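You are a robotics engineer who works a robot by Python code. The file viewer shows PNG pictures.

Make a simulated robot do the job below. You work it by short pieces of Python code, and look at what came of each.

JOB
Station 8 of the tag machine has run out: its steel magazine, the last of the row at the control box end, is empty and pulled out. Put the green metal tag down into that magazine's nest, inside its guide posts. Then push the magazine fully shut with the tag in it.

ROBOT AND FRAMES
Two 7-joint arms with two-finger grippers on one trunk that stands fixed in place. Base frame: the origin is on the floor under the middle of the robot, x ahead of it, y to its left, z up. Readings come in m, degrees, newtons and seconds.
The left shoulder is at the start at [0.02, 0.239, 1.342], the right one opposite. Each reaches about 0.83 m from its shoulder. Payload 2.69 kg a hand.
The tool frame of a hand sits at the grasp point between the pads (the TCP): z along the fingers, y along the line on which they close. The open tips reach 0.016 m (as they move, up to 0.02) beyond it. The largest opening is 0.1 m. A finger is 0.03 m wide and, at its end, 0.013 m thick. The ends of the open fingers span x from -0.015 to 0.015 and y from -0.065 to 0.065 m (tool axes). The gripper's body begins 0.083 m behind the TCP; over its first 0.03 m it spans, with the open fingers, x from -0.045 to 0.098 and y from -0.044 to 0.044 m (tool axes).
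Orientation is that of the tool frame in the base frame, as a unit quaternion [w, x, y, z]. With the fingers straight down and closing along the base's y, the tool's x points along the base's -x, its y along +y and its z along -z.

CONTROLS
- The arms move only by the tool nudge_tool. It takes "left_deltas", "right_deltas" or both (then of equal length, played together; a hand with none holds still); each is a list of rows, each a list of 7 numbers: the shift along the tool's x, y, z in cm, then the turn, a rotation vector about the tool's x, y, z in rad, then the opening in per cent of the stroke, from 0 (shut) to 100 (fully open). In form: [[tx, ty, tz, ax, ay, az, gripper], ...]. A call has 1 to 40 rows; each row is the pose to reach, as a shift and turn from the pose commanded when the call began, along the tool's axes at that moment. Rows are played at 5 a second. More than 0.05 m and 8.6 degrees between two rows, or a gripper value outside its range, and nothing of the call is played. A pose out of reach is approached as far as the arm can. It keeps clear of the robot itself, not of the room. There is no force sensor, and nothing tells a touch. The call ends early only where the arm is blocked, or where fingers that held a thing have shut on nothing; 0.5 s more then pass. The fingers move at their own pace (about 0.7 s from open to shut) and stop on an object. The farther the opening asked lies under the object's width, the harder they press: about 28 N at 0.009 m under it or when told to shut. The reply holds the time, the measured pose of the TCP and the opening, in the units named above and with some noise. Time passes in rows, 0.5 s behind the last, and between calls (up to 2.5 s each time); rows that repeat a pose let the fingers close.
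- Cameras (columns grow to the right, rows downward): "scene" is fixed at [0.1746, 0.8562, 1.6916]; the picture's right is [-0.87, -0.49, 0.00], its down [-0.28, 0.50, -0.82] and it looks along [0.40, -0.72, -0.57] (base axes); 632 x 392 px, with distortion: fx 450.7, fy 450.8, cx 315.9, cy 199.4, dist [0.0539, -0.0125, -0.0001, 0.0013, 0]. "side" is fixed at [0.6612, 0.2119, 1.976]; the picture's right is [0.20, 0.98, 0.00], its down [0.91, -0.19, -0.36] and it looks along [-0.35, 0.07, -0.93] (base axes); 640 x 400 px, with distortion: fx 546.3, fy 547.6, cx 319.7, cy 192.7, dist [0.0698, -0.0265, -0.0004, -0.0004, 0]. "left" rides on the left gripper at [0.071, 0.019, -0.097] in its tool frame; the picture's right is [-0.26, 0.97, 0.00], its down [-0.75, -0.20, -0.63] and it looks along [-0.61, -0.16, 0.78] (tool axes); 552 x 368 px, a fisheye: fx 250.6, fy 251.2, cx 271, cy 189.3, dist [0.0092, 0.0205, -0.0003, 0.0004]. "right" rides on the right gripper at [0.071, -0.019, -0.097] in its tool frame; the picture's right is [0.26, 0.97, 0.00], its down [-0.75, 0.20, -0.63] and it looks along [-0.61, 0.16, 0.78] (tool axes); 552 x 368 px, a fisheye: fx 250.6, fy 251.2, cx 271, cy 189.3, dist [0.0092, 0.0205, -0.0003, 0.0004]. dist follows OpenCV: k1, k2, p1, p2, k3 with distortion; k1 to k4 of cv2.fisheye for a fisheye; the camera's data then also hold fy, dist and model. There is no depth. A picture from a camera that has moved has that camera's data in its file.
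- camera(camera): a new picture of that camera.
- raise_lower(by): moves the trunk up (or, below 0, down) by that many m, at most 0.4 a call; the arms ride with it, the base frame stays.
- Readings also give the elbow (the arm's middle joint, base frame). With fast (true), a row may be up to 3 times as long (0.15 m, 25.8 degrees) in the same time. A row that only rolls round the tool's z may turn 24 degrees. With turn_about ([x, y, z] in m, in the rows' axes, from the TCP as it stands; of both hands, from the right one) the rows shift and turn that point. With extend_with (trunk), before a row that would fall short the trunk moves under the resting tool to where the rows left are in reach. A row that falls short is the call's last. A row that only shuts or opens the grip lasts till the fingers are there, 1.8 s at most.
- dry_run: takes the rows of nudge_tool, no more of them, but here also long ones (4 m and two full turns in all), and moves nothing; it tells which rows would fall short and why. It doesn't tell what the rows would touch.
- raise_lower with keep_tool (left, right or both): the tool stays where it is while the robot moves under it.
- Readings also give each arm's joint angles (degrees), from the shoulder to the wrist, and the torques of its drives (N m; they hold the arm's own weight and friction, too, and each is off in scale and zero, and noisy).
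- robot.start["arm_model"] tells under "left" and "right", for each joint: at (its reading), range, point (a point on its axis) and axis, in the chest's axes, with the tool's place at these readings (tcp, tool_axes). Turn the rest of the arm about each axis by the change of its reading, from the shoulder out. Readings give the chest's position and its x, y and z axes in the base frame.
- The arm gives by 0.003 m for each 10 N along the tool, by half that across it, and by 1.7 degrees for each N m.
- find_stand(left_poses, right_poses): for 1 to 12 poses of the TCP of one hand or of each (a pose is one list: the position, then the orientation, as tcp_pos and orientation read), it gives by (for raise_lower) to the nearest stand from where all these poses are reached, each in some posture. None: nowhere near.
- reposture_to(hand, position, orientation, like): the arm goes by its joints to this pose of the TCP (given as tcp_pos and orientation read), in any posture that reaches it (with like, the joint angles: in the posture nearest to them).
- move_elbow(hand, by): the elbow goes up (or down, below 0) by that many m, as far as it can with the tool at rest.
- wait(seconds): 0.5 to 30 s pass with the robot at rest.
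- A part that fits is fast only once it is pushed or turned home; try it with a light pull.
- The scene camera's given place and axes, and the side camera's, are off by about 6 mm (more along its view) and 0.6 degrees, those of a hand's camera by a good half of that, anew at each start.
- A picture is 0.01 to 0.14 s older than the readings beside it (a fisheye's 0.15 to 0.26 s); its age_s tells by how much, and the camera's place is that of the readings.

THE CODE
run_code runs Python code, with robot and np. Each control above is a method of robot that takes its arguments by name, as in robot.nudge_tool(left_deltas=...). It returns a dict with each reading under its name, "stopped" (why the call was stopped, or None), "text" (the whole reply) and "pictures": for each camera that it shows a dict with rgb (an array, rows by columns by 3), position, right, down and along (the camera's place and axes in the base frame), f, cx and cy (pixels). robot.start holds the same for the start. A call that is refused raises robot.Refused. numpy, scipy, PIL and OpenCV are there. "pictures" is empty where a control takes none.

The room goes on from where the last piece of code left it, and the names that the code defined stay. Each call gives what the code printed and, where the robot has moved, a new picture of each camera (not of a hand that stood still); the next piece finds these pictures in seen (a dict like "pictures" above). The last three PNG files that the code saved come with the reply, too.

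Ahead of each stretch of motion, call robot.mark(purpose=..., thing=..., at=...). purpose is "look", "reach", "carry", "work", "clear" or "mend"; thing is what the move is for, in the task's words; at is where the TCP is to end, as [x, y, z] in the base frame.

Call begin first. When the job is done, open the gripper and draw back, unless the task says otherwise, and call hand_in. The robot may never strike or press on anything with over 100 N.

Request:
begin()

```text
The code runs in /workdir/runs/start0.
time_s: 0.0
left_tcp_pos: [0.343, 0.487, 1.4679]
left_orientation: [0.001, -0.001, 1.0, -0.002]
left_width: 0.1
left_joint angles: [164.0, -1.1, -53.4, 80.5, 14.3, -90.0, -52.1]
left_joint torques: [7.92, -4.18, -4.0, -7.02, 0.12, 0.08, 0.02]
left_elbow: [0.1269, 0.255, 1.6454]
right_tcp_pos: [0.4597, 0.0069, 1.3582]
right_orientation: [0.001, 0.0, 1.0, -0.002]
right_width: 0.1
right_joint angles: [150.8, -9.0, 36.0, 73.6, -11.2, -77.1, 38.1]
right_joint torques: [14.71, 7.0, 2.04, -6.43, -0.14, 0.02, 0.02]
right_elbow: [0.1926, -0.1701, 1.6055]
trunk travel left (down, up): [-0.569, 0.121]
chest position: [0.0239, 0.0001, 1.3408]
chest axes: [[0.9999, 0.0003, -0.0172], [-0.0003, 1.0, -0.0001], [0.0172, 0.0001, 0.9999]]
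at 0 s; pictures: scene, right, left, side
```

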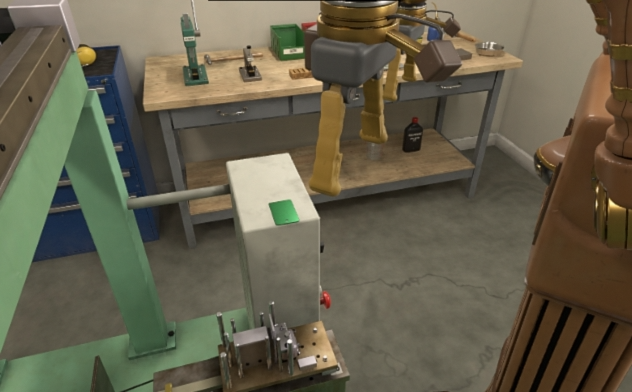

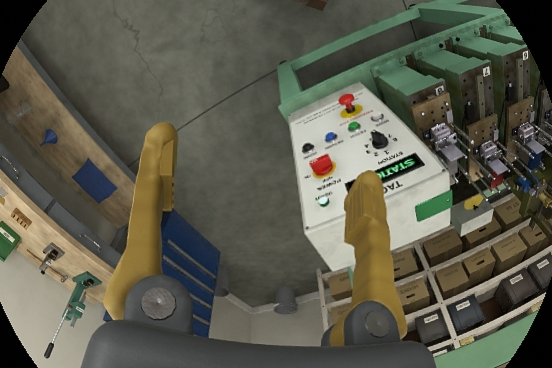

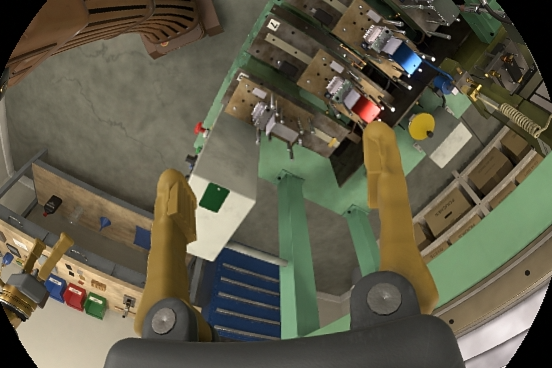

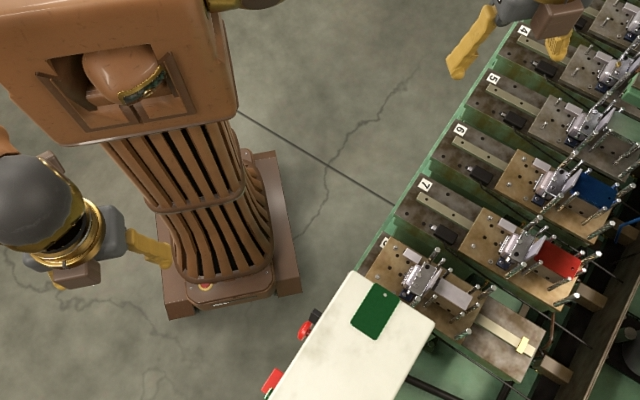

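```python
import cv2, json
from PIL import Image
S=robot.start
print(S.keys())
for k,v in S['pictures'].items():
    print(k,{a:(b if a!='rgb' else b.shape) for a,b in v.items()})
print(S['arm_model'])
def crop(p,box,sc,name,grid=True):
    rgb=p['rgb'] if isinstance(p,dict) else p
    x0,y0,x1,y1=box
    im=cv2.resize(np.ascontiguousarray(rgb[y0:y1,x0:x1]),None,fx=sc,fy=sc,interpolation=cv2.INTER_CUBIC)
    if grid:
        st=10 if sc>=6 else 20
        for x in range((x0//st+1)*st,x1,st):
            X=int((x-x0+.5)*sc); cv2.line(im,(X,0),(X,8),(255,255,0),1); cv2.putText(im,str(x),(X-12,20),0,0.38,(255,255,0),1)
        for y in range((y0//st+1)*st,y1,st):
            Y=int((y-y0+.5)*sc); cv2.line(im,(0,Y),(8,Y),(255,255,0),1); cv2.putText(im,str(y),(10,Y+4),0,0.38,(255,255,0),1)
    if name: Image.fromarray(im).save(name)
    return im
P0=S['pictures']
crop(P0['side'],(330,190,600,400),4,'a.png')
crop(P0['scene'],(190,270,370,392),6,'b.png')
crop(P0['left'],(180,20,440,230),4,'c.png')
```

```text
dict_keys(['stopped', 'text', 'time_s', 'left_tcp_pos', 'left_orientation', 'left_width', 'left_joint angles', 'left_joint torques', 'left_elbow', 'right_tcp_pos', 'right_orientation', 'right_width', 'right_joint angles', 'right_joint torques', 'right_elbow', 'trunk travel left (down, up)', 'chest position', 'chest axes', 'pictures', 'arm_model'])
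scene {'position': array([0.1746, 0.8562, 1.6916]), 'right': array([-0.8741, -0.4857,  0.    ]), 'down': array([-0.2784,  0.501 , -0.8195]), 'along': array([ 0.398 , -0.7163, -0.5731]), 'f': 450.7, 'cx': 315.9, 'cy': 199.4, 'fy': 450.8, 'dist': array([ 0.0539, -0.0125, -0.0001,  0.0013,  0.    ]), 'model': 'radial', 'age_s': 0.129, 'rgb': (392, 632, 3)}
right {'position': array([ 0.387 , -0.011 ,  1.4559]), 'right': array([-0.2589,  0.9659, -0.0024]), 'down': array([0.7507, 0.2027, 0.6288]), 'along': array([ 0.6078,  0.1609, -0.7775]), 'f': 250.6, 'cx': 271.0, 'cy': 189.3, 'fy': 251.2, 'dist': array([ 0.0092,  0.0205, -0.0003,  0.0004]), 'model': 'fisheye', 'age_s': 0.201, 'rgb': (368, 552, 3)}
left {'position': array([0.2709, 0.5066, 1.5645]), 'right': array([ 0.2588,  0.9659, -0.0028]), 'down': array([ 0.7497, -0.199 ,  0.6313]), 'along': array([ 0.6092, -0.1654, -0.7756]), 'f': 250.6, 'cx': 271.0, 'cy': 189.3, 'fy': 251.2, 'dist': array([ 0.0092,  0.0205, -0.0003,  0.0004]), 'model': 'fisheye', 'age_s': 0.228, 'rgb': (368, 552, 3)}
side {'position': array([0.6612, 0.2119, 1.976 ]), 'right': array([0.1993, 0.9799, 0.    ]), 'down': array([ 0.9135, -0.1858, -0.3619]), 'along': array([-0.3546,  0.0721, -0.9322]), 'f': 546.3, 'cx': 319.7, 'cy': 192.7, 'fy': 547.6, 'dist': array([ 0.0698, -0.0265, -0.0004, -0.0004,  0.    ]), 'model': 'radial', 'age_s': 0.126, 'rgb': (400, 640, 3)}
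{'left': {'at': [163.97, -1.05, -53.4, 80.52, 14.35, -90.04, -52.11], 'range': [[-66.0, 170.0], [-23.0, 147.0], [-147.0, 147.0], [2.0, 144.0], [-164.0, 164.0], [-115.0, 115.0], [-172.0, 172.0]], 'point': [[-0.0031, 0.1697, 0.0004], [-0.0031, 0.2387, 0.0004], [0.022, 0.237, 0.0938], [0.0977, 0.2565, 0.3076], [0.1609, 0.3272, 0.3384], [0.2853, 0.4868, 0.3425], [0.2872, 0.4866, 0.2875]], 'axis': [[0.0, -1.0, -0.0001], [-0.9657, 0.0, 0.2596], [-0.2595, 0.0184, -0.9656], [-0.7724, 0.5962, 0.219], [-0.6145, -0.7886, -0.0205], [0.7881, -0.6148, 0.0296], [-0.0355, 0.0026, 0.9994]], 'slides': [False, False, False, False, False, False, False], 'tcp': [0.2926, 0.4863, 0.1376], 'tool_axes': [[-0.9994, 0.0008, -0.0355], [0.0009, 1.0, -0.0026], [0.0355, -0.0026, -0.9994]]}, 'right': {'at': [150.78, -8.98, 36.04, 73.61, -11.17, -77.07, 38.12], 'range': [[-66.0, 170.0], [-23.0, 147.0], [-147.0, 147.0], [2.0, 144.0], [-164.0, 164.0], [-115.0, 115.0], [-172.0, 172.0]], 'point': [[-0.0031, -0.1699, 0.0004], [-0.0031, -0.2389, 0.0004], [0.042, -0.2238, 0.0846], [0.1673, -0.1714, 0.2673], [0.2486, -0.1145, 0.2769], [0.4052, 0.0072, 0.2366], [0.4071, 0.007, 0.1817]], 'axis': [[0.0, -1.0, -0.0001], [0.8811, 0.0, -0.473], [0.4672, 0.156, 0.8703], [-0.578, 0.7987, 0.1671], [0.7737, 0.6015, -0.199], [0.6173, -0.7864, 0.023], [0.0341, -0.0025, -0.9994]], 'slides': [False, False, False, False, False, False, False], 'tcp': [0.4122, 0.0067, 0.0317], 'tool_axes': [[-0.9994, -0.0005, -0.0341], [-0.0004, 1.0, -0.0025], [0.0341, -0.0025, -0.9994]]}}
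at 0 s; pictures: a.png, b.png, c.png
```

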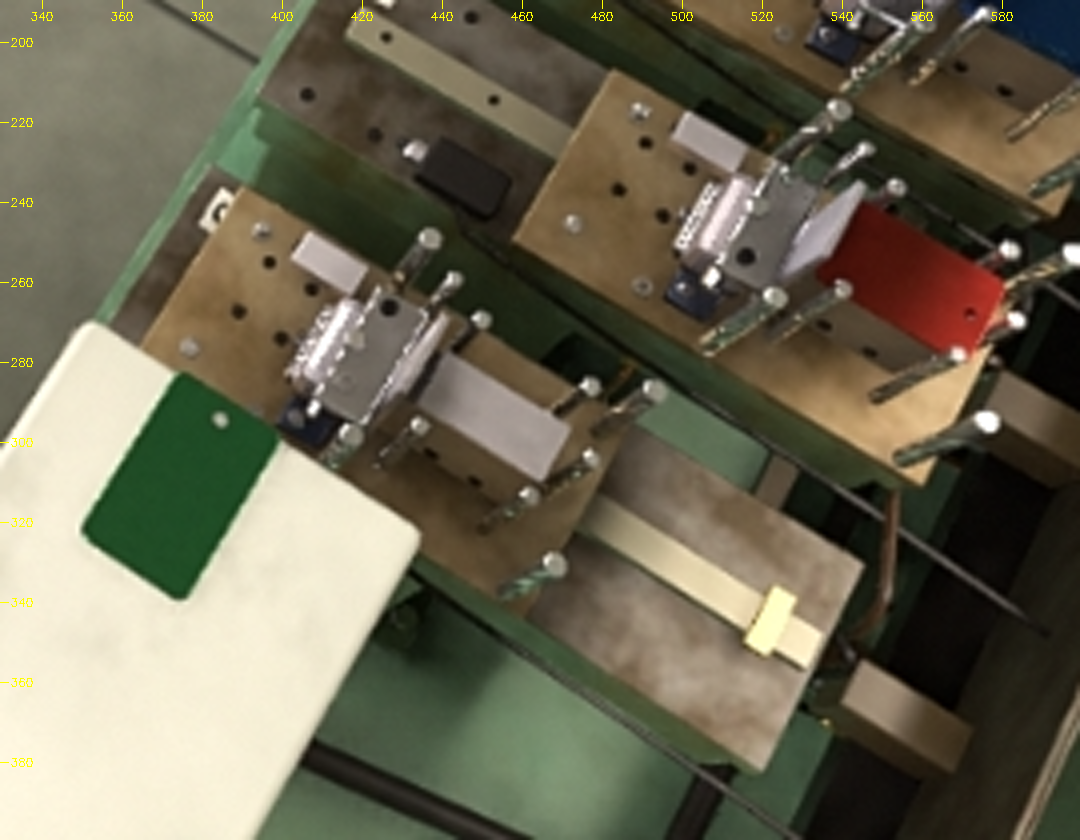

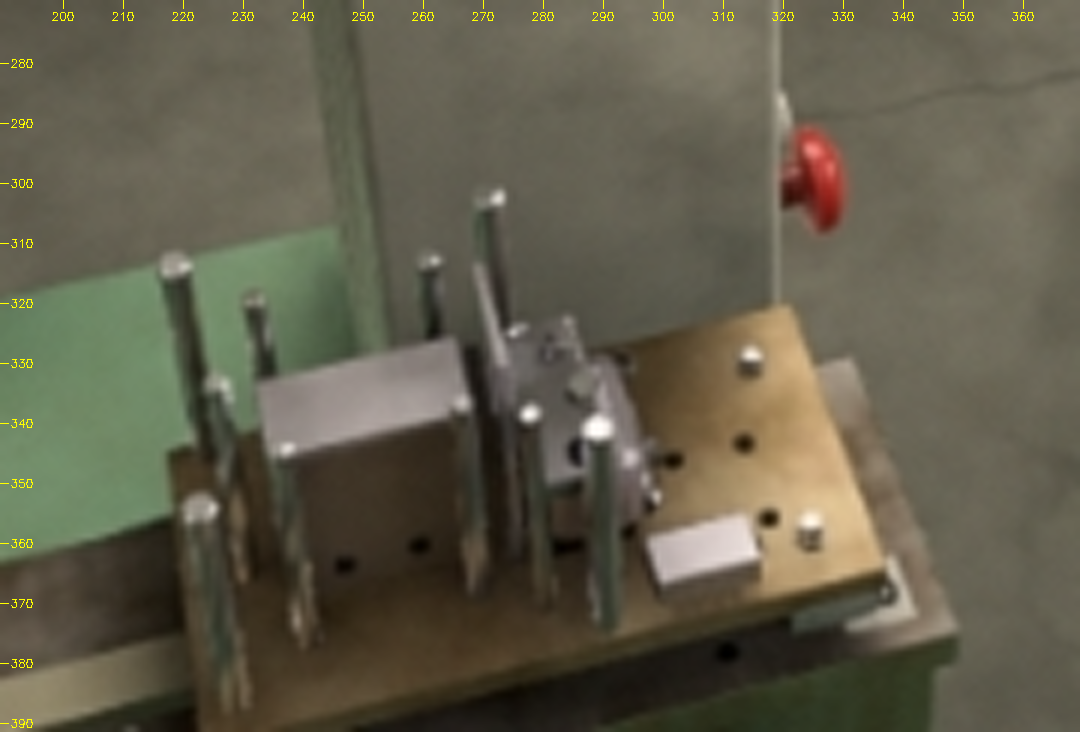

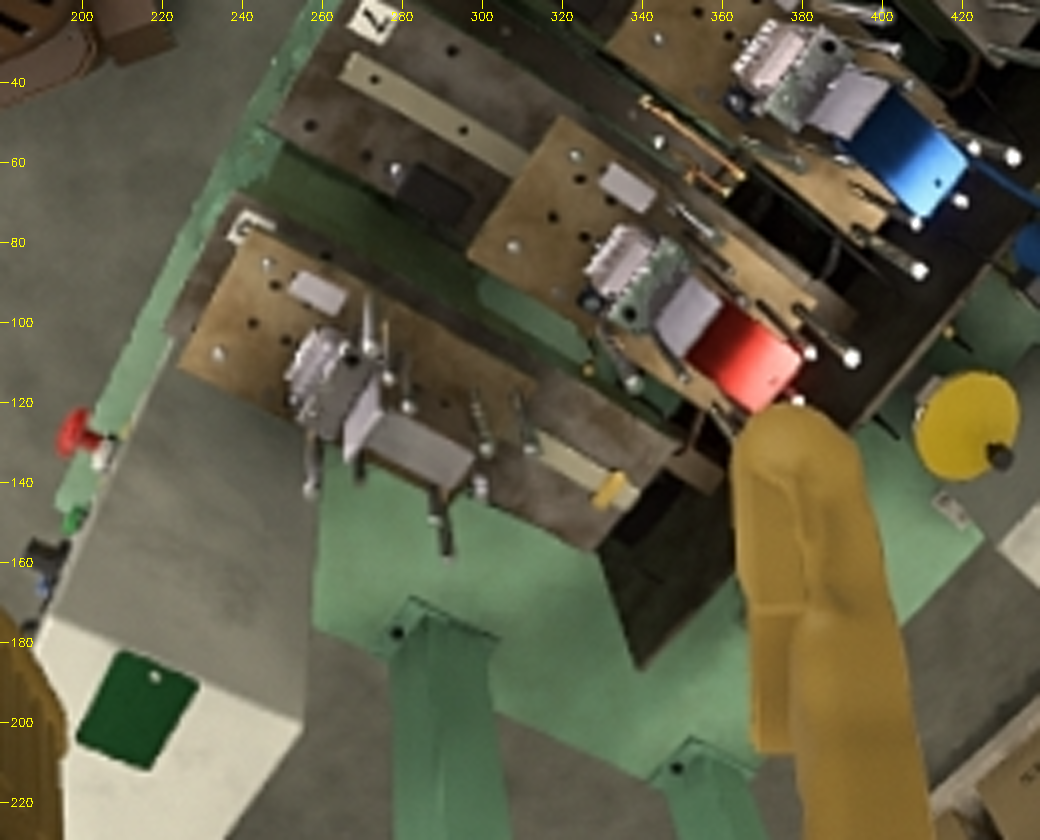

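```python
def avg(cam,n=6):
    ps=[robot.camera(camera=cam)['pictures'][cam] for i in range(n)]
    p=dict(ps[-1]); p['rgb']=np.clip(np.mean([q['rgb'].astype(float) for q in ps],0)+.5,0,255).astype(np.uint8)
    for k in ['position','right','down','along']:
        p[k]=np.mean([q[k] for q in ps],0)
    return p
A0={c:avg(c) for c in ['scene','side','left','right']}
a=crop(A0['scene'],(255,185,325,240),9,None)
b=crop(A0['side'],(340,275,410,345),9,None)[:495]
c=crop(A0['left'],(180,165,250,220),9,None)
d=crop(A0['right'],(400,175,470,230),9,None)
Image.fromarray(np.vstack([np.hstack([a,b]),np.hstack([c,d])])).save('a.png')
crop(A0['right'],(380,40,552,240),5,'b.png')
crop(A0['scene'],(0,0,632,392),2,'c.png')
```

```text
at 0 s; pictures: a.png, b.png, c.png
```

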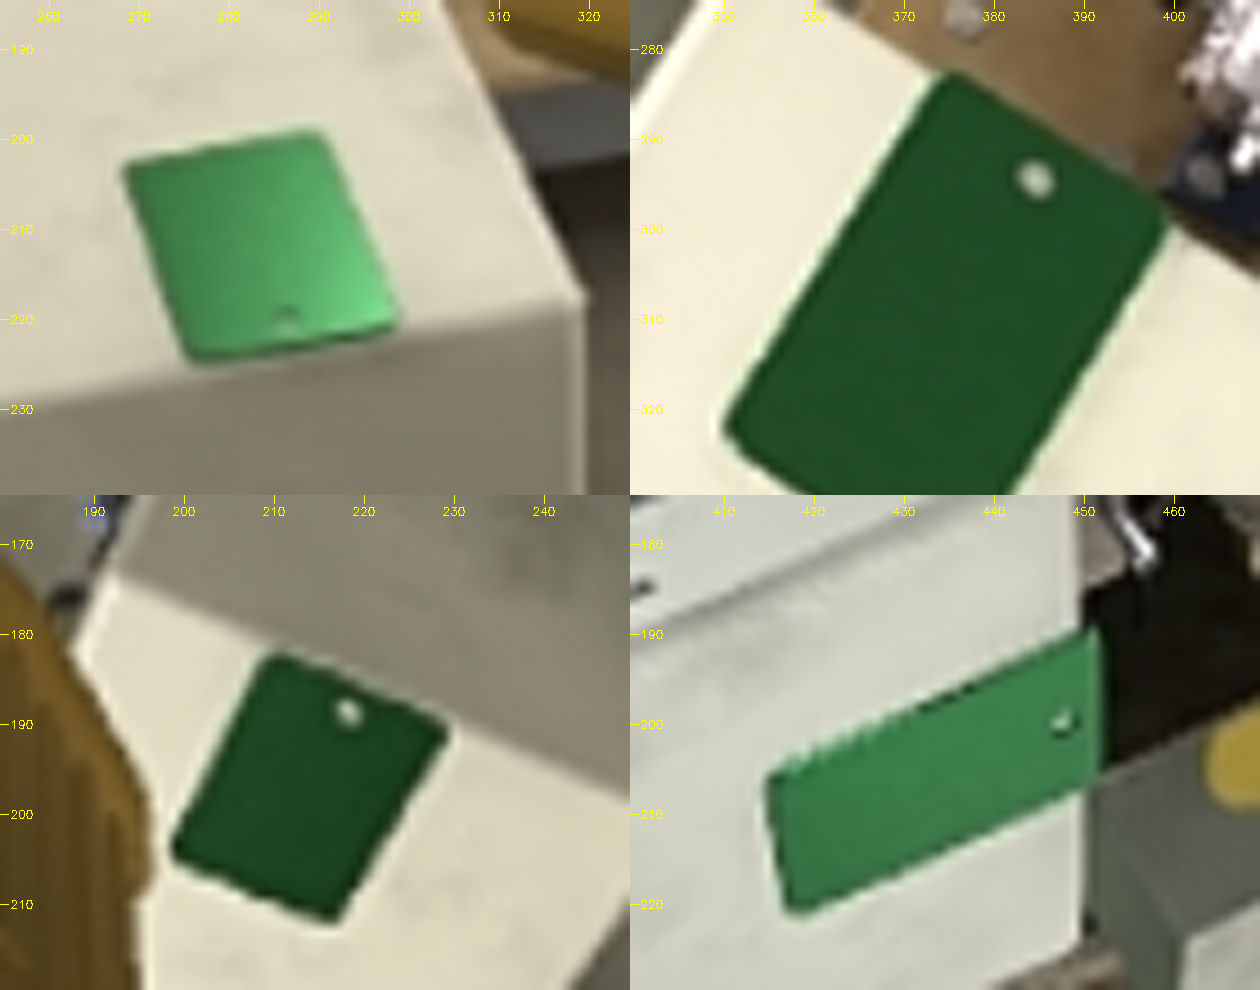

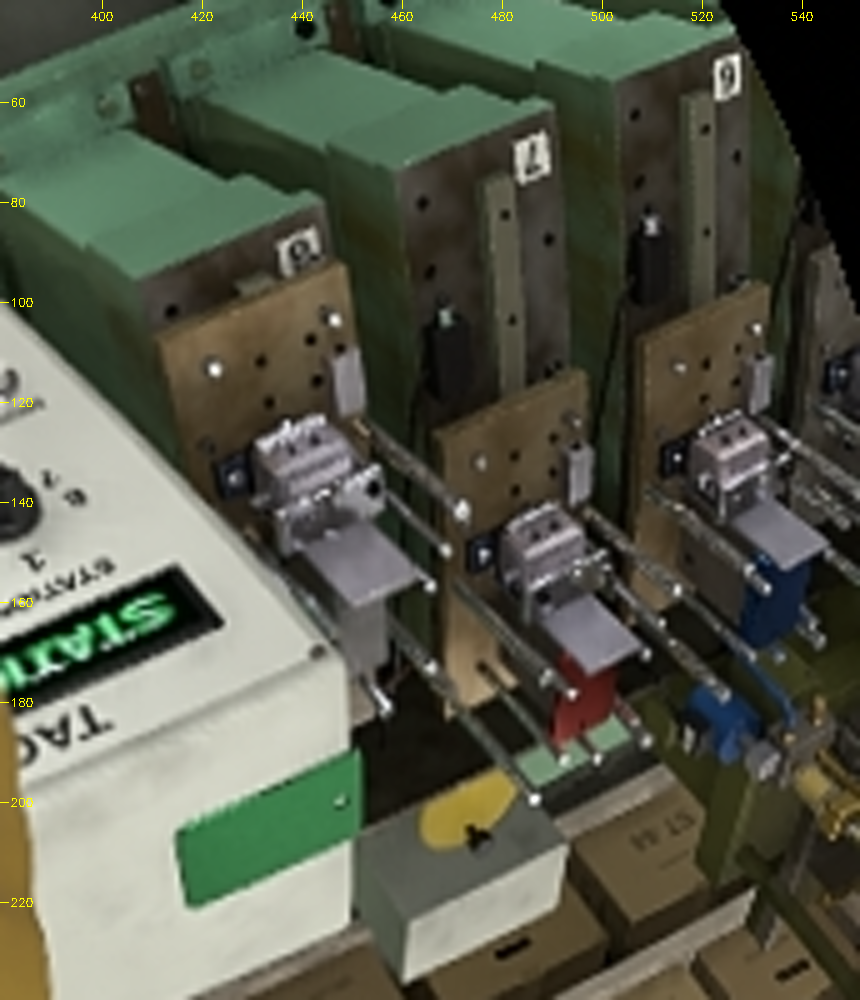

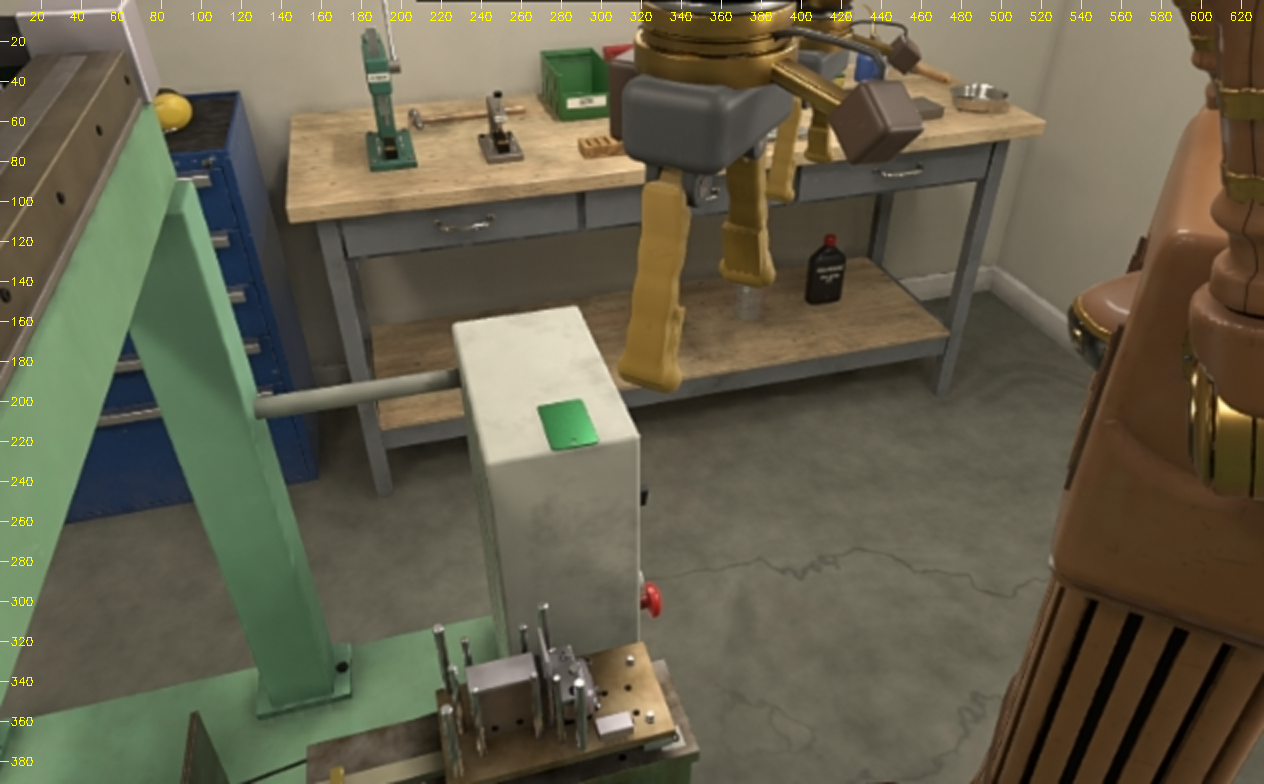

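```python
from scipy.spatial.transform import Rotation as Rot, Slerp
from scipy.optimize import least_squares
np.set_printoptions(precision=4,suppress=True,linewidth=150)
def Rc(p):
    R=np.stack([p['right'],p['down'],p['along']],1); u,s,v=np.linalg.svd(R); return u@v
def Km(p): return np.array([[p['f'],0,p['cx']],[0,p['fy'],p['cy']],[0,0,1.]])
def proj(p,X):
    X=np.atleast_2d(np.array(X,float)); Y=(X-p['position'])@Rc(p)
    d=np.array(p['dist'],float)
    if p['model']=='fisheye':
        r=np.hypot(Y[:,0],Y[:,1]); th=np.arctan2(r,Y[:,2]); td=th*(1+d[0]*th**2+d[1]*th**4+d[2]*th**6+d[3]*th**8)
        s=td/np.maximum(r,1e-12)
        return np.stack([p['f']*Y[:,0]*s+p['cx'],p['fy']*Y[:,1]*s+p['cy']],1)
    return cv2.projectPoints(Y.reshape(-1,1,3),np.zeros(3),np.zeros(3),Km(p),d)[0].reshape(-1,2)
def ray(p,uv):
    uv=np.array(uv,float).reshape(1,1,2); d=np.array(p['dist'],float)
    if p['model']=='fisheye':
        x=(uv[0,0,0]-p['cx'])/p['f']; y=(uv[0,0,1]-p['cy'])/p['fy']; td=np.hypot(x,y); th=td
        for i in range(30): th=td/(1+d[0]*th**2+d[1]*th**4+d[2]*th**6+d[3]*th**8)
        v=np.array([np.sin(th)*x/max(td,1e-12),np.sin(th)*y/max(td,1e-12),np.cos(th)])
    else:
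        n=cv2.undistortPoints(uv,Km(p),d).ravel(); v=np.array([n[0],n[1],1]); v/=np.linalg.norm(v)
    return np.array(p['position']),Rc(p)@v
def onz(p,uv,z):
    o,d=ray(p,uv); return o+d*(z-o[2])/d[2]
def tri(obs):
    A=np.zeros((3,3));b=np.zeros(3)
    for p,uv in obs:
        o,d=ray(p,uv); M=np.eye(3)-np.outer(d,d); A+=M;b+=M@o
    X=np.linalg.solve(A,b)
    return X,[np.round(proj(p,X)[0]-uv,1).tolist() for p,uv in obs]
OBS={
'hole':dict(scene=(286.5,220.1),side=(384.6,294.5),left=(218.3,188.6),right=(447.6,199.6)),
't_nf':dict(scene=(299.5,221.1),side=(374.5,281.8),left=(209.3,181.5),right=(451.6,188.7)),
't_nb':dict(scene=(275.6,225.3),side=(400.3,297.8),left=(229.9,190.3),right=(452.2,206.5)),
't_ff':dict(scene=(290.3,198.7),side=(349.3,322.5),left=(198.1,204.6),right=(414.4,205.7)),
't_fb':dict(scene=(267.9,202.6),side=(375,340.3),left=(217.1,212.6),right=(417.1,221.7)),
}
for k,o in OBS.items(): print(k,*tri([(A0[c],uv) for c,uv in o.items()]))
crop(A0['side'],(355,225,505,350),8,'a.png')
crop(A0['scene'],(205,292,355,392),8,'b.png')
crop(A0['left'],(215,62,345,165),9,'c.png')
```

```text
hole [0.533  0.3286 1.1984] [[-2.6, 1.8], [-2.4, -1.3], [-1.1, 1.1], [1.1, -0.2]]
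t_nf [0.512  0.319  1.1983] [[-2.7, 1.5], [-2.4, -1.6], [-0.9, 0.8], [0.8, -0.2]]
t_nb [0.5421 0.3497 1.199 ] [[-2.6, 1.2], [-2.0, -1.2], [-0.9, 1.0], [0.9, -0.6]]
t_ff [0.5609 0.2704 1.1989] [[-2.4, 2.1], [-2.8, -1.2], [-1.2, 1.1], [1.3, 0.2]]
t_fb [0.5914 0.3006 1.1988] [[-2.3, 1.8], [-2.3, -1.2], [-1.3, 0.9], [0.9, 0.2]]
at 0 s; pictures: a.png, b.png, c.png
```

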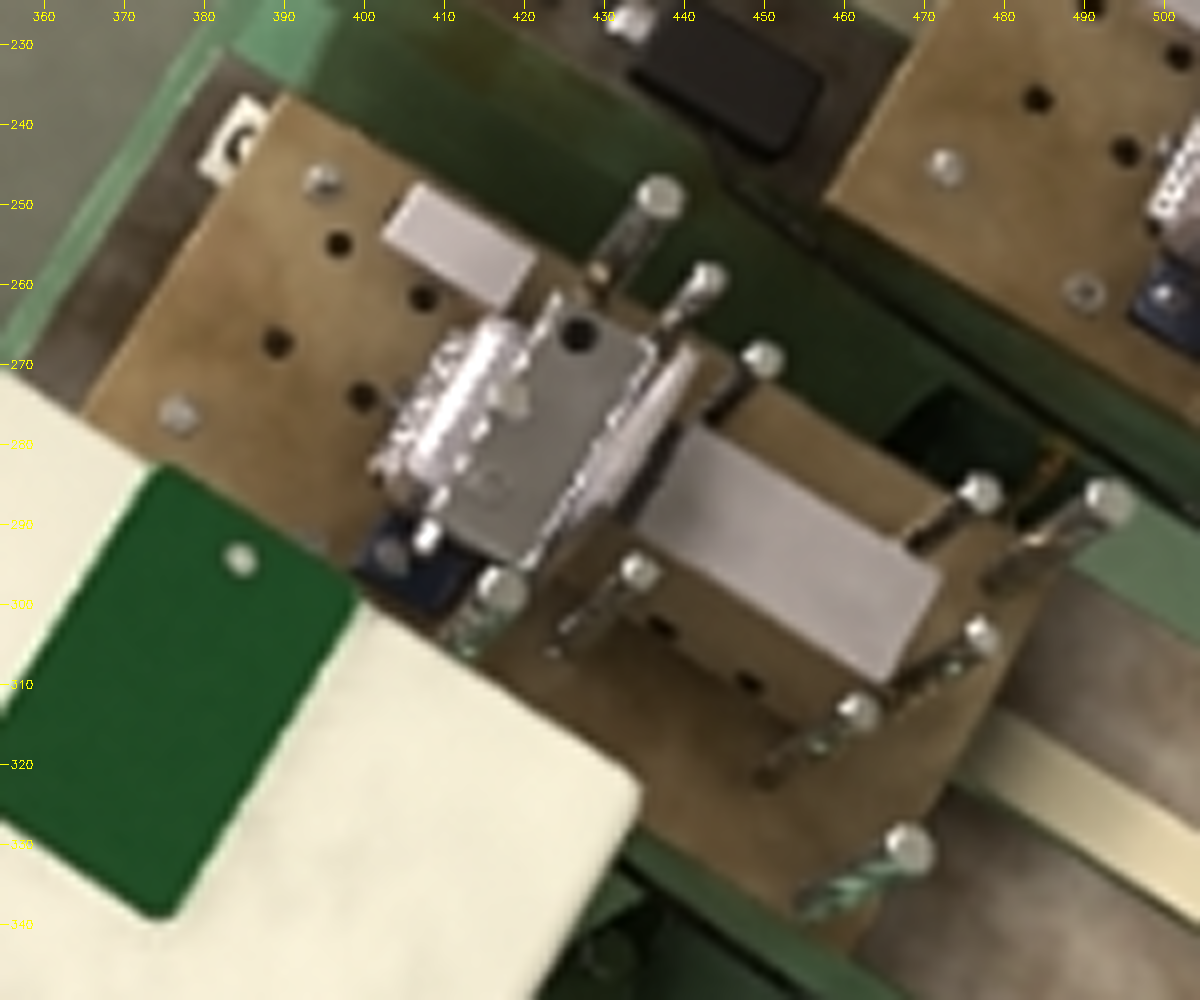

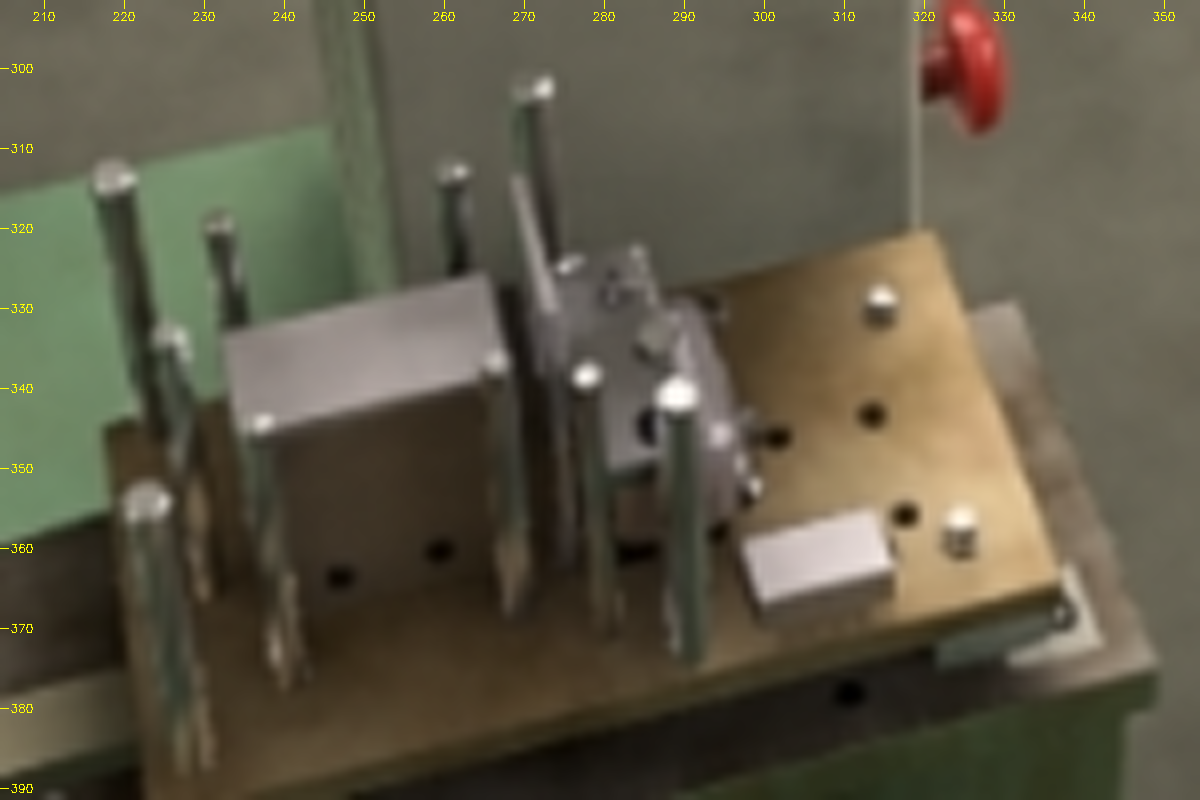

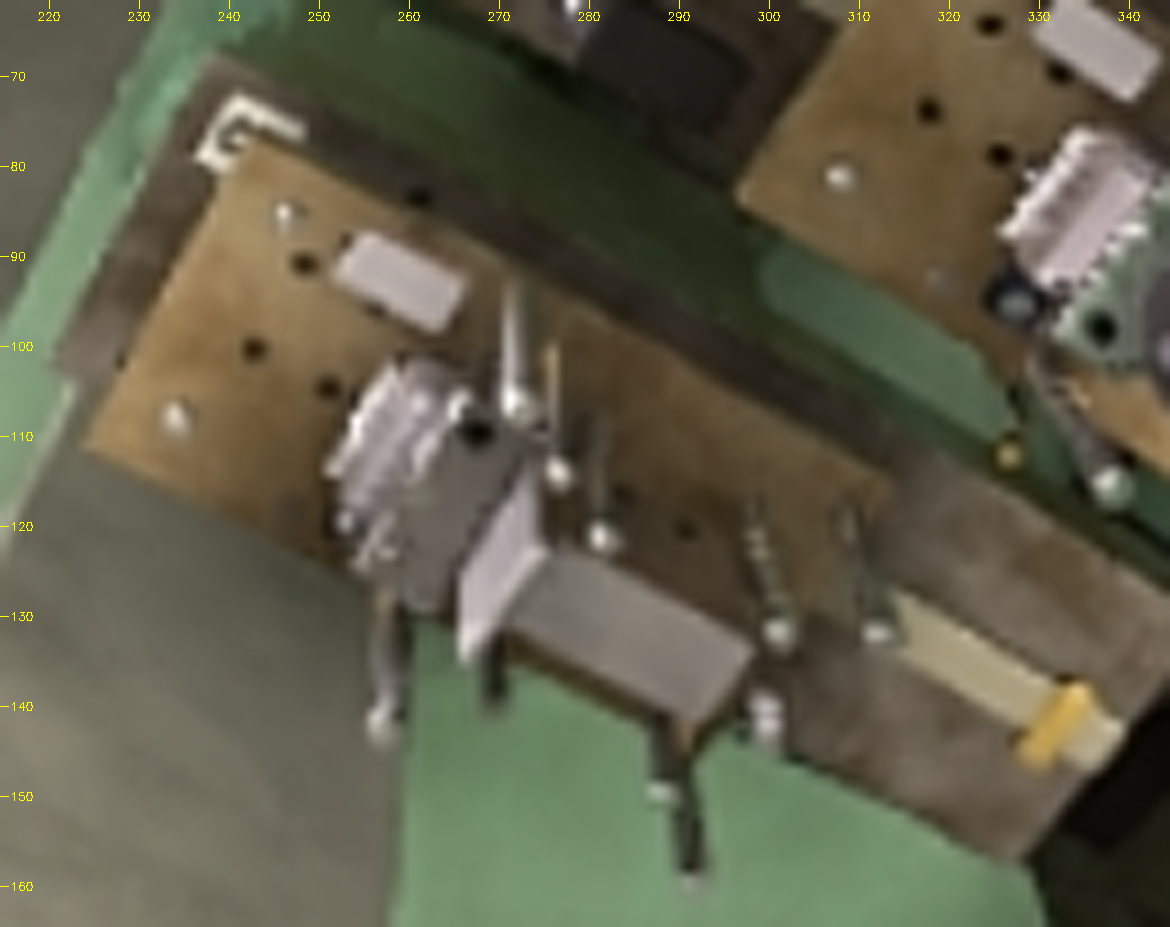

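```python
org=dict(side=(355,225,8),scene=(205,292,8),left=(215,62,9),right=(380,40,5))
def cv(c,XY): x0,y0,s=org[c]; return (x0+XY[0]/s-.5,y0+XY[1]/s-.5)
raw={
'h1':dict(side=(277,343),scene=(872,414),left=(254,349),right=(262,361)),
'h2':dict(side=(339,244),scene=(905,514),left=(304,263),right=(311,340)),
'h3':dict(side=(362,397),scene=(777,437),left=(329,388),right=(269,403)),
'h4':dict(side=(424,298),right=(317,381)),
's1':dict(side=(178,413),scene=(881,300),left=(176,417),right=(215,369)),
's2':dict(side=(323,181),scene=(960,522),left=(286,214),right=(334,318)),
'pFL':dict(side=(288,92),scene=(1062,580),left=(252,137),right=(343,262)),
'pFR':dict(scene=(932,229),left=(85,445),right=(163,342)),
'A':dict(side=(660,196),scene=(677,393),left=(518,405),right=(462,510)),
'B':dict(side=(708,277),scene=(587,375),left=(558,472),right=(446,549)),
'C':dict(side=(764,358),scene=(495,361),left=(602,538),right=(430,585)),
'D':dict(side=(981,492),scene=(262,422),left=(779,631)),
'E':dict(side=(1109,498),scene=(148,499),left=(877,632)),
'F':dict(side=(980,634),scene=(171,340),left=(766,715)),
'G':dict(side=(858,711),scene=(220,224),left=(662,793)),
'H':dict(side=(910,848),scene=(114,177),left=(690,880)),
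'I':dict(side=(638,570),scene=(453,172),left=(495,710)),
'J':dict(side=(503,589),scene=(533,89),left=(381,728)),
'nFL':dict(side=(693,423),left=(567,548)),
'nFR':dict(side=(635,525),scene=(486,273),left=(505,630)),
'nBL':dict(side=(943,574),scene=(238,435),left=(755,655)),
'nBR':dict(side=(885,685),scene=(222,337),left=(692,730)),
'b1':dict(side=(418,182),scene=(893,562),left=(362,230)),
'b2':dict(side=(537,255),scene=(762,600),left=(467,280)),
'b3':dict(side=(503,310),scene=(741,538),left=(438,333)),
'b4':dict(side=(382,235),scene=(873,509),left=(333,280)),
'7h1':dict(side=(1038,100),left=(929,110),right=(515,457)),
'7h3':dict(side=(1126,152),left=(1000,154),right=(516,491)),
'7s1':dict(side=(945,166),left=(839,177),right=(480,462)),
'7pFR':dict(side=(825,198),left=(733,197),right=(440,437)),
'baseFL':dict(side=(220,50),scene=(1158,662),left=(215,57),right=(322,200)),
}
for k,o in raw.items(): OBS[k]={c:cv(c,v) for c,v in o.items()}
def adj(p,x):
    q=dict(p); R=Rc(p)@Rot.from_rotvec(x[3:6]).as_matrix(); q['position']=p['position']+Rc(p)@x[:3]
    q['right'],q['down'],q['along']=R.T; return q
VIEWS={c:(c,A0[c]) for c in A0}
CAMS=['scene','side','left','right']
def BA(OBS,verbose=True):
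    keys=[k for k in OBS if len(OBS[k])>1]
    X0=np.array([tri([(VIEWS[c][1],uv) for c,uv in OBS[k].items()])[0] for k in keys])
    def res(x):
        r=[]; X=x[24:].reshape(-1,3)
        for i,c in enumerate(CAMS):
            s=1 if i<2 else .55
            r+=list(x[6*i:6*i+3]/(np.array([.0035,.0035,.006])*s))+list(x[6*i+3:6*i+6]/(np.radians(.4)*s))
        for v,(c,p) in VIEWS.items():
            i=CAMS.index(c); q=adj(p,x[6*i:6*i+6]); idx=[j for j,k in enumerate(keys) if v in OBS[k]]
            if idx: r+=list(((proj(q,X[idx])-np.array([OBS[keys[j]][v] for j in idx]))/.35).ravel())
        return np.array(r)
    s=least_squares(res,np.r_[np.zeros(24),X0.ravel()],loss='soft_l1',f_scale=2)
    CX={c:s.x[6*i:6*i+6] for i,c in enumerate(CAMS)}
    PT={k:s.x[24+3*j:27+3*j] for j,k in enumerate(keys)}
    if verbose:
        for c in CAMS: print(c,CX[c][:3]*1000,np.degrees(CX[c][3:]))
    return CX,PT
CX,PT=BA(OBS)
d=PT['nBR']-PT['nFR']; print('nest dir',np.degrees(np.arctan2(d[1],d[0])))
for a,b in [('C','D'),('I','G'),('A','E'),('J','H'),('pFR','pFL'),('t_nf','t_nb'),('t_ff','t_nf'),('t_fb','t_nb')]:
    d=PT[b]-PT[a]; print(a,b,np.degrees(np.arctan2(d[1],d[0])),np.linalg.norm(d))
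ang=np.radians(44); U=np.array([np.cos(ang),np.sin(ang),0]); V=np.array([-np.sin(ang),np.cos(ang),0]); Z=np.array([0,0,1.])
O=(PT['nFL']+PT['nFR']+PT['nBL']+PT['nBR'])/4; O[2]=0
for k,X in PT.items():
    print(k,X,np.round([(X-O)@U*1000,(X-O)@V*1000],1),{v:np.round(proj(adj(VIEWS[v][1],CX[VIEWS[v][0]]),X)[0]-uv,1).tolist() for v,uv in OBS[k].items()})
```

```text
scene [-1.6781  1.6845  0.7681] [-0.2304 -0.2218  0.1521]
side [-1.4263  2.2671  0.5388] [ 0.2983 -0.0184  0.333 ]
left [-0.4192  0.2515 -1.9714] [-0.0944 -0.0112  0.0115]
right [ 0.5678 -0.2389 -0.8852] [-0.0317  0.0444 -0.2023]
nest dir 44.48533577856958
C D 45.44722310406382 0.05069090381099721
I G 44.53018852821973 0.0513110276959912
A E 41.95005600811458 0.10905802759159539
J H 44.81588328667434 0.09418348881366284
pFR pFL 134.84506849060833 0.10195389471864005
t_nf t_nb 45.45746776544853 0.04294957008857576
t_ff t_nf 135.14038127554963 0.06896097254463443
t_fb t_nb 134.97917450028194 0.06962240398025969
hole [0.5331 0.3295 1.1969] [ -93.2 -103.1] {'scene': [-0.1, 0.1], 'side': [-0.1, -0.0], 'left': [-0.1, 0.0], 'right': [0.0, -0.0]}
t_nf [0.5122 0.3198 1.1966] [-114.9  -95.5] {'scene': [-0.3, -0.3], 'side': [-0.1, -0.3], 'left': [0.2, -0.2], 'right': [-0.2, 0.0]}
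t_nb [0.5423 0.3505 1.1974] [-72.  -94.4] {'scene': [-0.1, -0.5], 'side': [0.3, -0.0], 'left': [-0.0, -0.1], 'right': [-0.2, -0.5]}
t_ff [0.561  0.2712 1.1974] [-113.6 -164.5] {'scene': [-0.0, 0.4], 'side': [-0.3, 0.2], 'left': [-0.1, 0.0], 'right': [0.4, 0.2]}
t_fb [0.5915 0.3012 1.1973] [ -70.8 -164. ] {'scene': [0.1, 0.0], 'side': [0.3, 0.1], 'left': [-0.4, -0.2], 'right': [-0.0, 0.1]}
h1 [0.4482 0.385  0.9714] [-115.6   -4.2] {'side': [0.0, -0.0], 'scene': [0.0, -0.0], 'left': [0.1, 0.1], 'right': [-0.0, -0.1]}
h2 [0.4283 0.4053 0.9714] [-115.9   24.2] {'side': [0.0, -0.0], 'scene': [-0.1, 0.0], 'left': [-0.0, 0.2], 'right': [0.0, -0.2]}
h3 [0.4648 0.4013 0.9713] [-92.5  -4. ] {'side': [0.1, 0.0], 'scene': [0.0, -0.1], 'left': [0.0, 0.0], 'right': [-0.0, -0.1]}
h4 [0.4448 0.4214 0.9711] [-92.8  24.3] {'side': [0.0, -0.0], 'right': [-0.0, 0.0]}
s1 [0.4605 0.3584 0.9762] [-125.3  -31.9] {'side': [0.4, -0.1], 'scene': [0.1, -0.0], 'left': [-0.0, 0.5], 'right': [-0.2, -0.3]}
s2 [0.4138 0.405  0.9777] [-126.5   34.1] {'side': [0.3, -0.4], 'scene': [0.1, 0.1], 'left': [-0.1, 0.9], 'right': [-0.3, -0.2]}
pFL [0.3894 0.4025 0.9701] [-145.8   49.2] {'side': [-0.4, 0.1], 'scene': [-0.2, 0.1], 'left': [-0.1, -0.4], 'right': [0.2, 0.3]}
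pFR [0.4613 0.3302 0.9716] [-144.3  -52.8] {'scene': [0.3, 0.1], 'left': [0.0, 0.0], 'right': [-0.1, 0.3]}
A [0.4527 0.4582 1.0592] [-61.6  45.3] {'side': [-0.1, 0.1], 'scene': [0.2, 0.2], 'left': [-0.0, 0.4], 'right': [0.2, 0.0]}
B [0.4718 0.4633 1.0591] [-44.3  35.7] {'side': [-0.0, 0.1], 'scene': [0.2, 0.1], 'left': [0.1, 0.4], 'right': [0.1, -0.0]}
C [0.491  0.4695 1.0586] [-26.2  26.8] {'side': [-0.3, 0.1], 'scene': [0.2, 0.2], 'left': [0.2, 0.1], 'right': [0.2, 0.3]}
D [0.5266 0.5056 1.058 ] [24.5 28.1] {'side': [-0.4, -0.3], 'scene': [-0.7, 0.1], 'left': [-0.1, 0.1]}
E [0.5338 0.5312 1.0585] [47.4 41.4] {'side': [-0.2, 0.0], 'scene': [0.3, 0.1], 'left': [0.6, 0.5]}
F [0.5552 0.4971 1.0566] [39.2  2.1] {'side': [0.0, -0.0], 'scene': [0.4, 0.4], 'left': [0.1, 2.0]}
G [0.5655 0.4675 1.0575] [ 26.  -26.4] {'side': [0.0, 0.1], 'scene': [0.2, -0.0], 'left': [0.2, 0.0]}
H [0.5937 0.469  1.0584] [ 47.4 -44.9] {'side': [-0.1, 0.0], 'scene': [0.2, 0.1], 'left': [0.3, 0.3]}
I [0.529  0.4315 1.0585] [-25.3 -26.9] {'side': [0.2, 0.1], 'scene': [-0.1, -0.2], 'left': [-0.2, -0.4]}
J [0.5269 0.4026 1.0584] [-46.8 -46.2] {'side': [-0.1, 0.0], 'scene': [-0.1, -0.2], 'left': [0.1, -0.3]}
nFL [0.4984 0.457  1.04  ] [-29.6  12.7] {'side': [0.5, 0.1], 'left': [-0.8, -0.2]}
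nFR [0.5169 0.4381 1.039 ] [-29.4 -13.7] {'side': [0.1, 0.2], 'scene': [0.0, -0.3], 'left': [0.1, -0.6]}
nBL [0.5396 0.4989 1.0386] [29.2 14.2] {'side': [-0.0, 0.1], 'scene': [-0.2, -0.3], 'left': [0.0, -0.8]}
nBR [0.5591 0.4796 1.0375] [ 29.8 -13.2] {'side': [-0.4, 0.0], 'scene': [-0.2, -0.3], 'left': [0.7, -0.5]}
b1 [0.4204 0.4248 0.9832] [-108.1   43.7] {'side': [-0.0, -0.0], 'scene': [0.0, 0.0], 'left': [0.0, 0.1]}
b2 [0.442  0.4471 0.9821] [-77.   44.8] {'side': [-0.3, -0.3], 'scene': [-0.3, 0.2], 'left': [-0.1, 0.3]}
b3 [0.4537 0.4359 0.9829] [-76.4  28.6] {'side': [-0.1, -0.1], 'scene': [-0.1, 0.0], 'left': [-0.0, 0.0]}
b4 [0.4313 0.4137 0.982 ] [-107.9   28.2] {'side': [0.2, 0.3], 'scene': [0.2, -0.2], 'left': [0.1, -0.3]}
7h1 [0.4275 0.5768 0.97  ] [  2.7 148.1] {'side': [0.1, 0.0], 'left': [-0.1, 0.1], 'right': [0.0, -0.1]}
7h3 [0.4436 0.5933 0.9696] [ 25.7 148.8] {'side': [0.1, -0.1], 'left': [-0.1, 0.1], 'right': [-0.1, -0.1]}
7s1 [0.4395 0.5492 0.9741] [ -7.9 119.9] {'side': [0.1, -0.0], 'left': [-0.1, 0.1], 'right': [-0.0, -0.1]}
7pFR [0.44   0.5211 0.9668] [-27.1  99.4] {'side': [-0.1, 0.2], 'left': [-0.0, -0.3], 'right': [0.2, 0.2]}
baseFL [0.3686 0.3945 0.9445] [-166.3   57.9] {'side': [0.1, -0.0], 'scene': [-0.5, -0.0], 'left': [-0.5, -0.7], 'right': [-0.0, 0.1]}
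at 0 s; pictures: none, as the robot has not moved
```

```python
ang=np.radians(45); U=np.array([np.cos(ang),np.sin(ang),0]); V=np.array([-np.sin(ang),np.cos(ang),0])
def uvz(X): return np.round([(X-O)@U*1000,(X-O)@V*1000,X[2]*1000],1)
def W(u,v,z): return O+U*u/1000+V*v/1000+Z*z/1000
def Rdown(deg):
    a=np.radians(deg); x=np.array([np.cos(a),np.sin(a),0]); z=-Z; return np.stack([x,np.cross(z,x),z],1)
def q2R(q): return Rot.from_quat([q[1],q[2],q[3],q[0]]).as_matrix()
def R2q(R): q=Rot.from_matrix(R).as_quat(); return [q[3],q[0],q[1],q[2]]
def rows(p0,R0,poses):
    return [list(R0.T@(p-p0)*100)+list(Rot.from_matrix(R0.T@R).as_rotvec())+[float(g)] for p,R,g in poses]
C={c:adj(A0[c],CX[c]) for c in CAMS}
tagc=np.mean([PT[k] for k in ['t_nf','t_nb','t_ff','t_fb']],0); print(tagc,uvz(tagc),O)
print('wall top y+',uvz(tri([(C['side'],cv('side',(692,345))),(C['scene'],cv('scene',(549,310))),(C['left'],cv('left',(543,548))),(C['right'],cv('right',(424,578)))])[0]))
print('wall top y-',uvz(tri([(C['scene'],cv('scene',(516,178))),(C['left'],cv('left',(468,660))),(C['right'],cv('right',(362,604)))])[0]))
p0=np.array(S['left_tcp_pos']);R0=q2R(S['left_orientation'])
for a,b in [(315,225),(135,45)]:
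    ps=[(tagc+Z*.08,Rdown(a),60),(tagc+Z*.018,Rdown(a),60),(tagc+Z*.06,Rdown(a),60),(W(0,0,1240),Rdown(b),60),(W(0,0,1059),Rdown(b),60),(W(0,0,1120),Rdown(b),60),(W(-120,0,1120),Rdown(b),60),(W(-120,0,1005),Rdown(b),60),(W(25,0,1005),Rdown(b),60)]
    r=robot.dry_run(left_deltas=rows(p0,R0,ps)); print(a,b,r['text'])
a=crop(A0['scene'],(290,0,480,210),5,'a.png')
b=crop(A0['side'],(430,0,600,100),6,None); b2=crop(A0['side'],(20,190,190,300),6,None)
Image.fromarray(np.vstack([b,b2])).save('b.png')
crop(A0['left'],(80,100,480,368),3,'c.png')
```

```text
[0.5517 0.3107 1.1972] [ -95.1 -128.  1197.2] [0.5285 0.4684 0.    ]
wall top y+ [ -38.7   20.1 1063.7]
wall top y- [ -39.2  -15.1 1064.2]
315 225 every row is in reach
135 45 every row is in reach
at 0 s; pictures: scene, side, a.png, b.png, c.png
```

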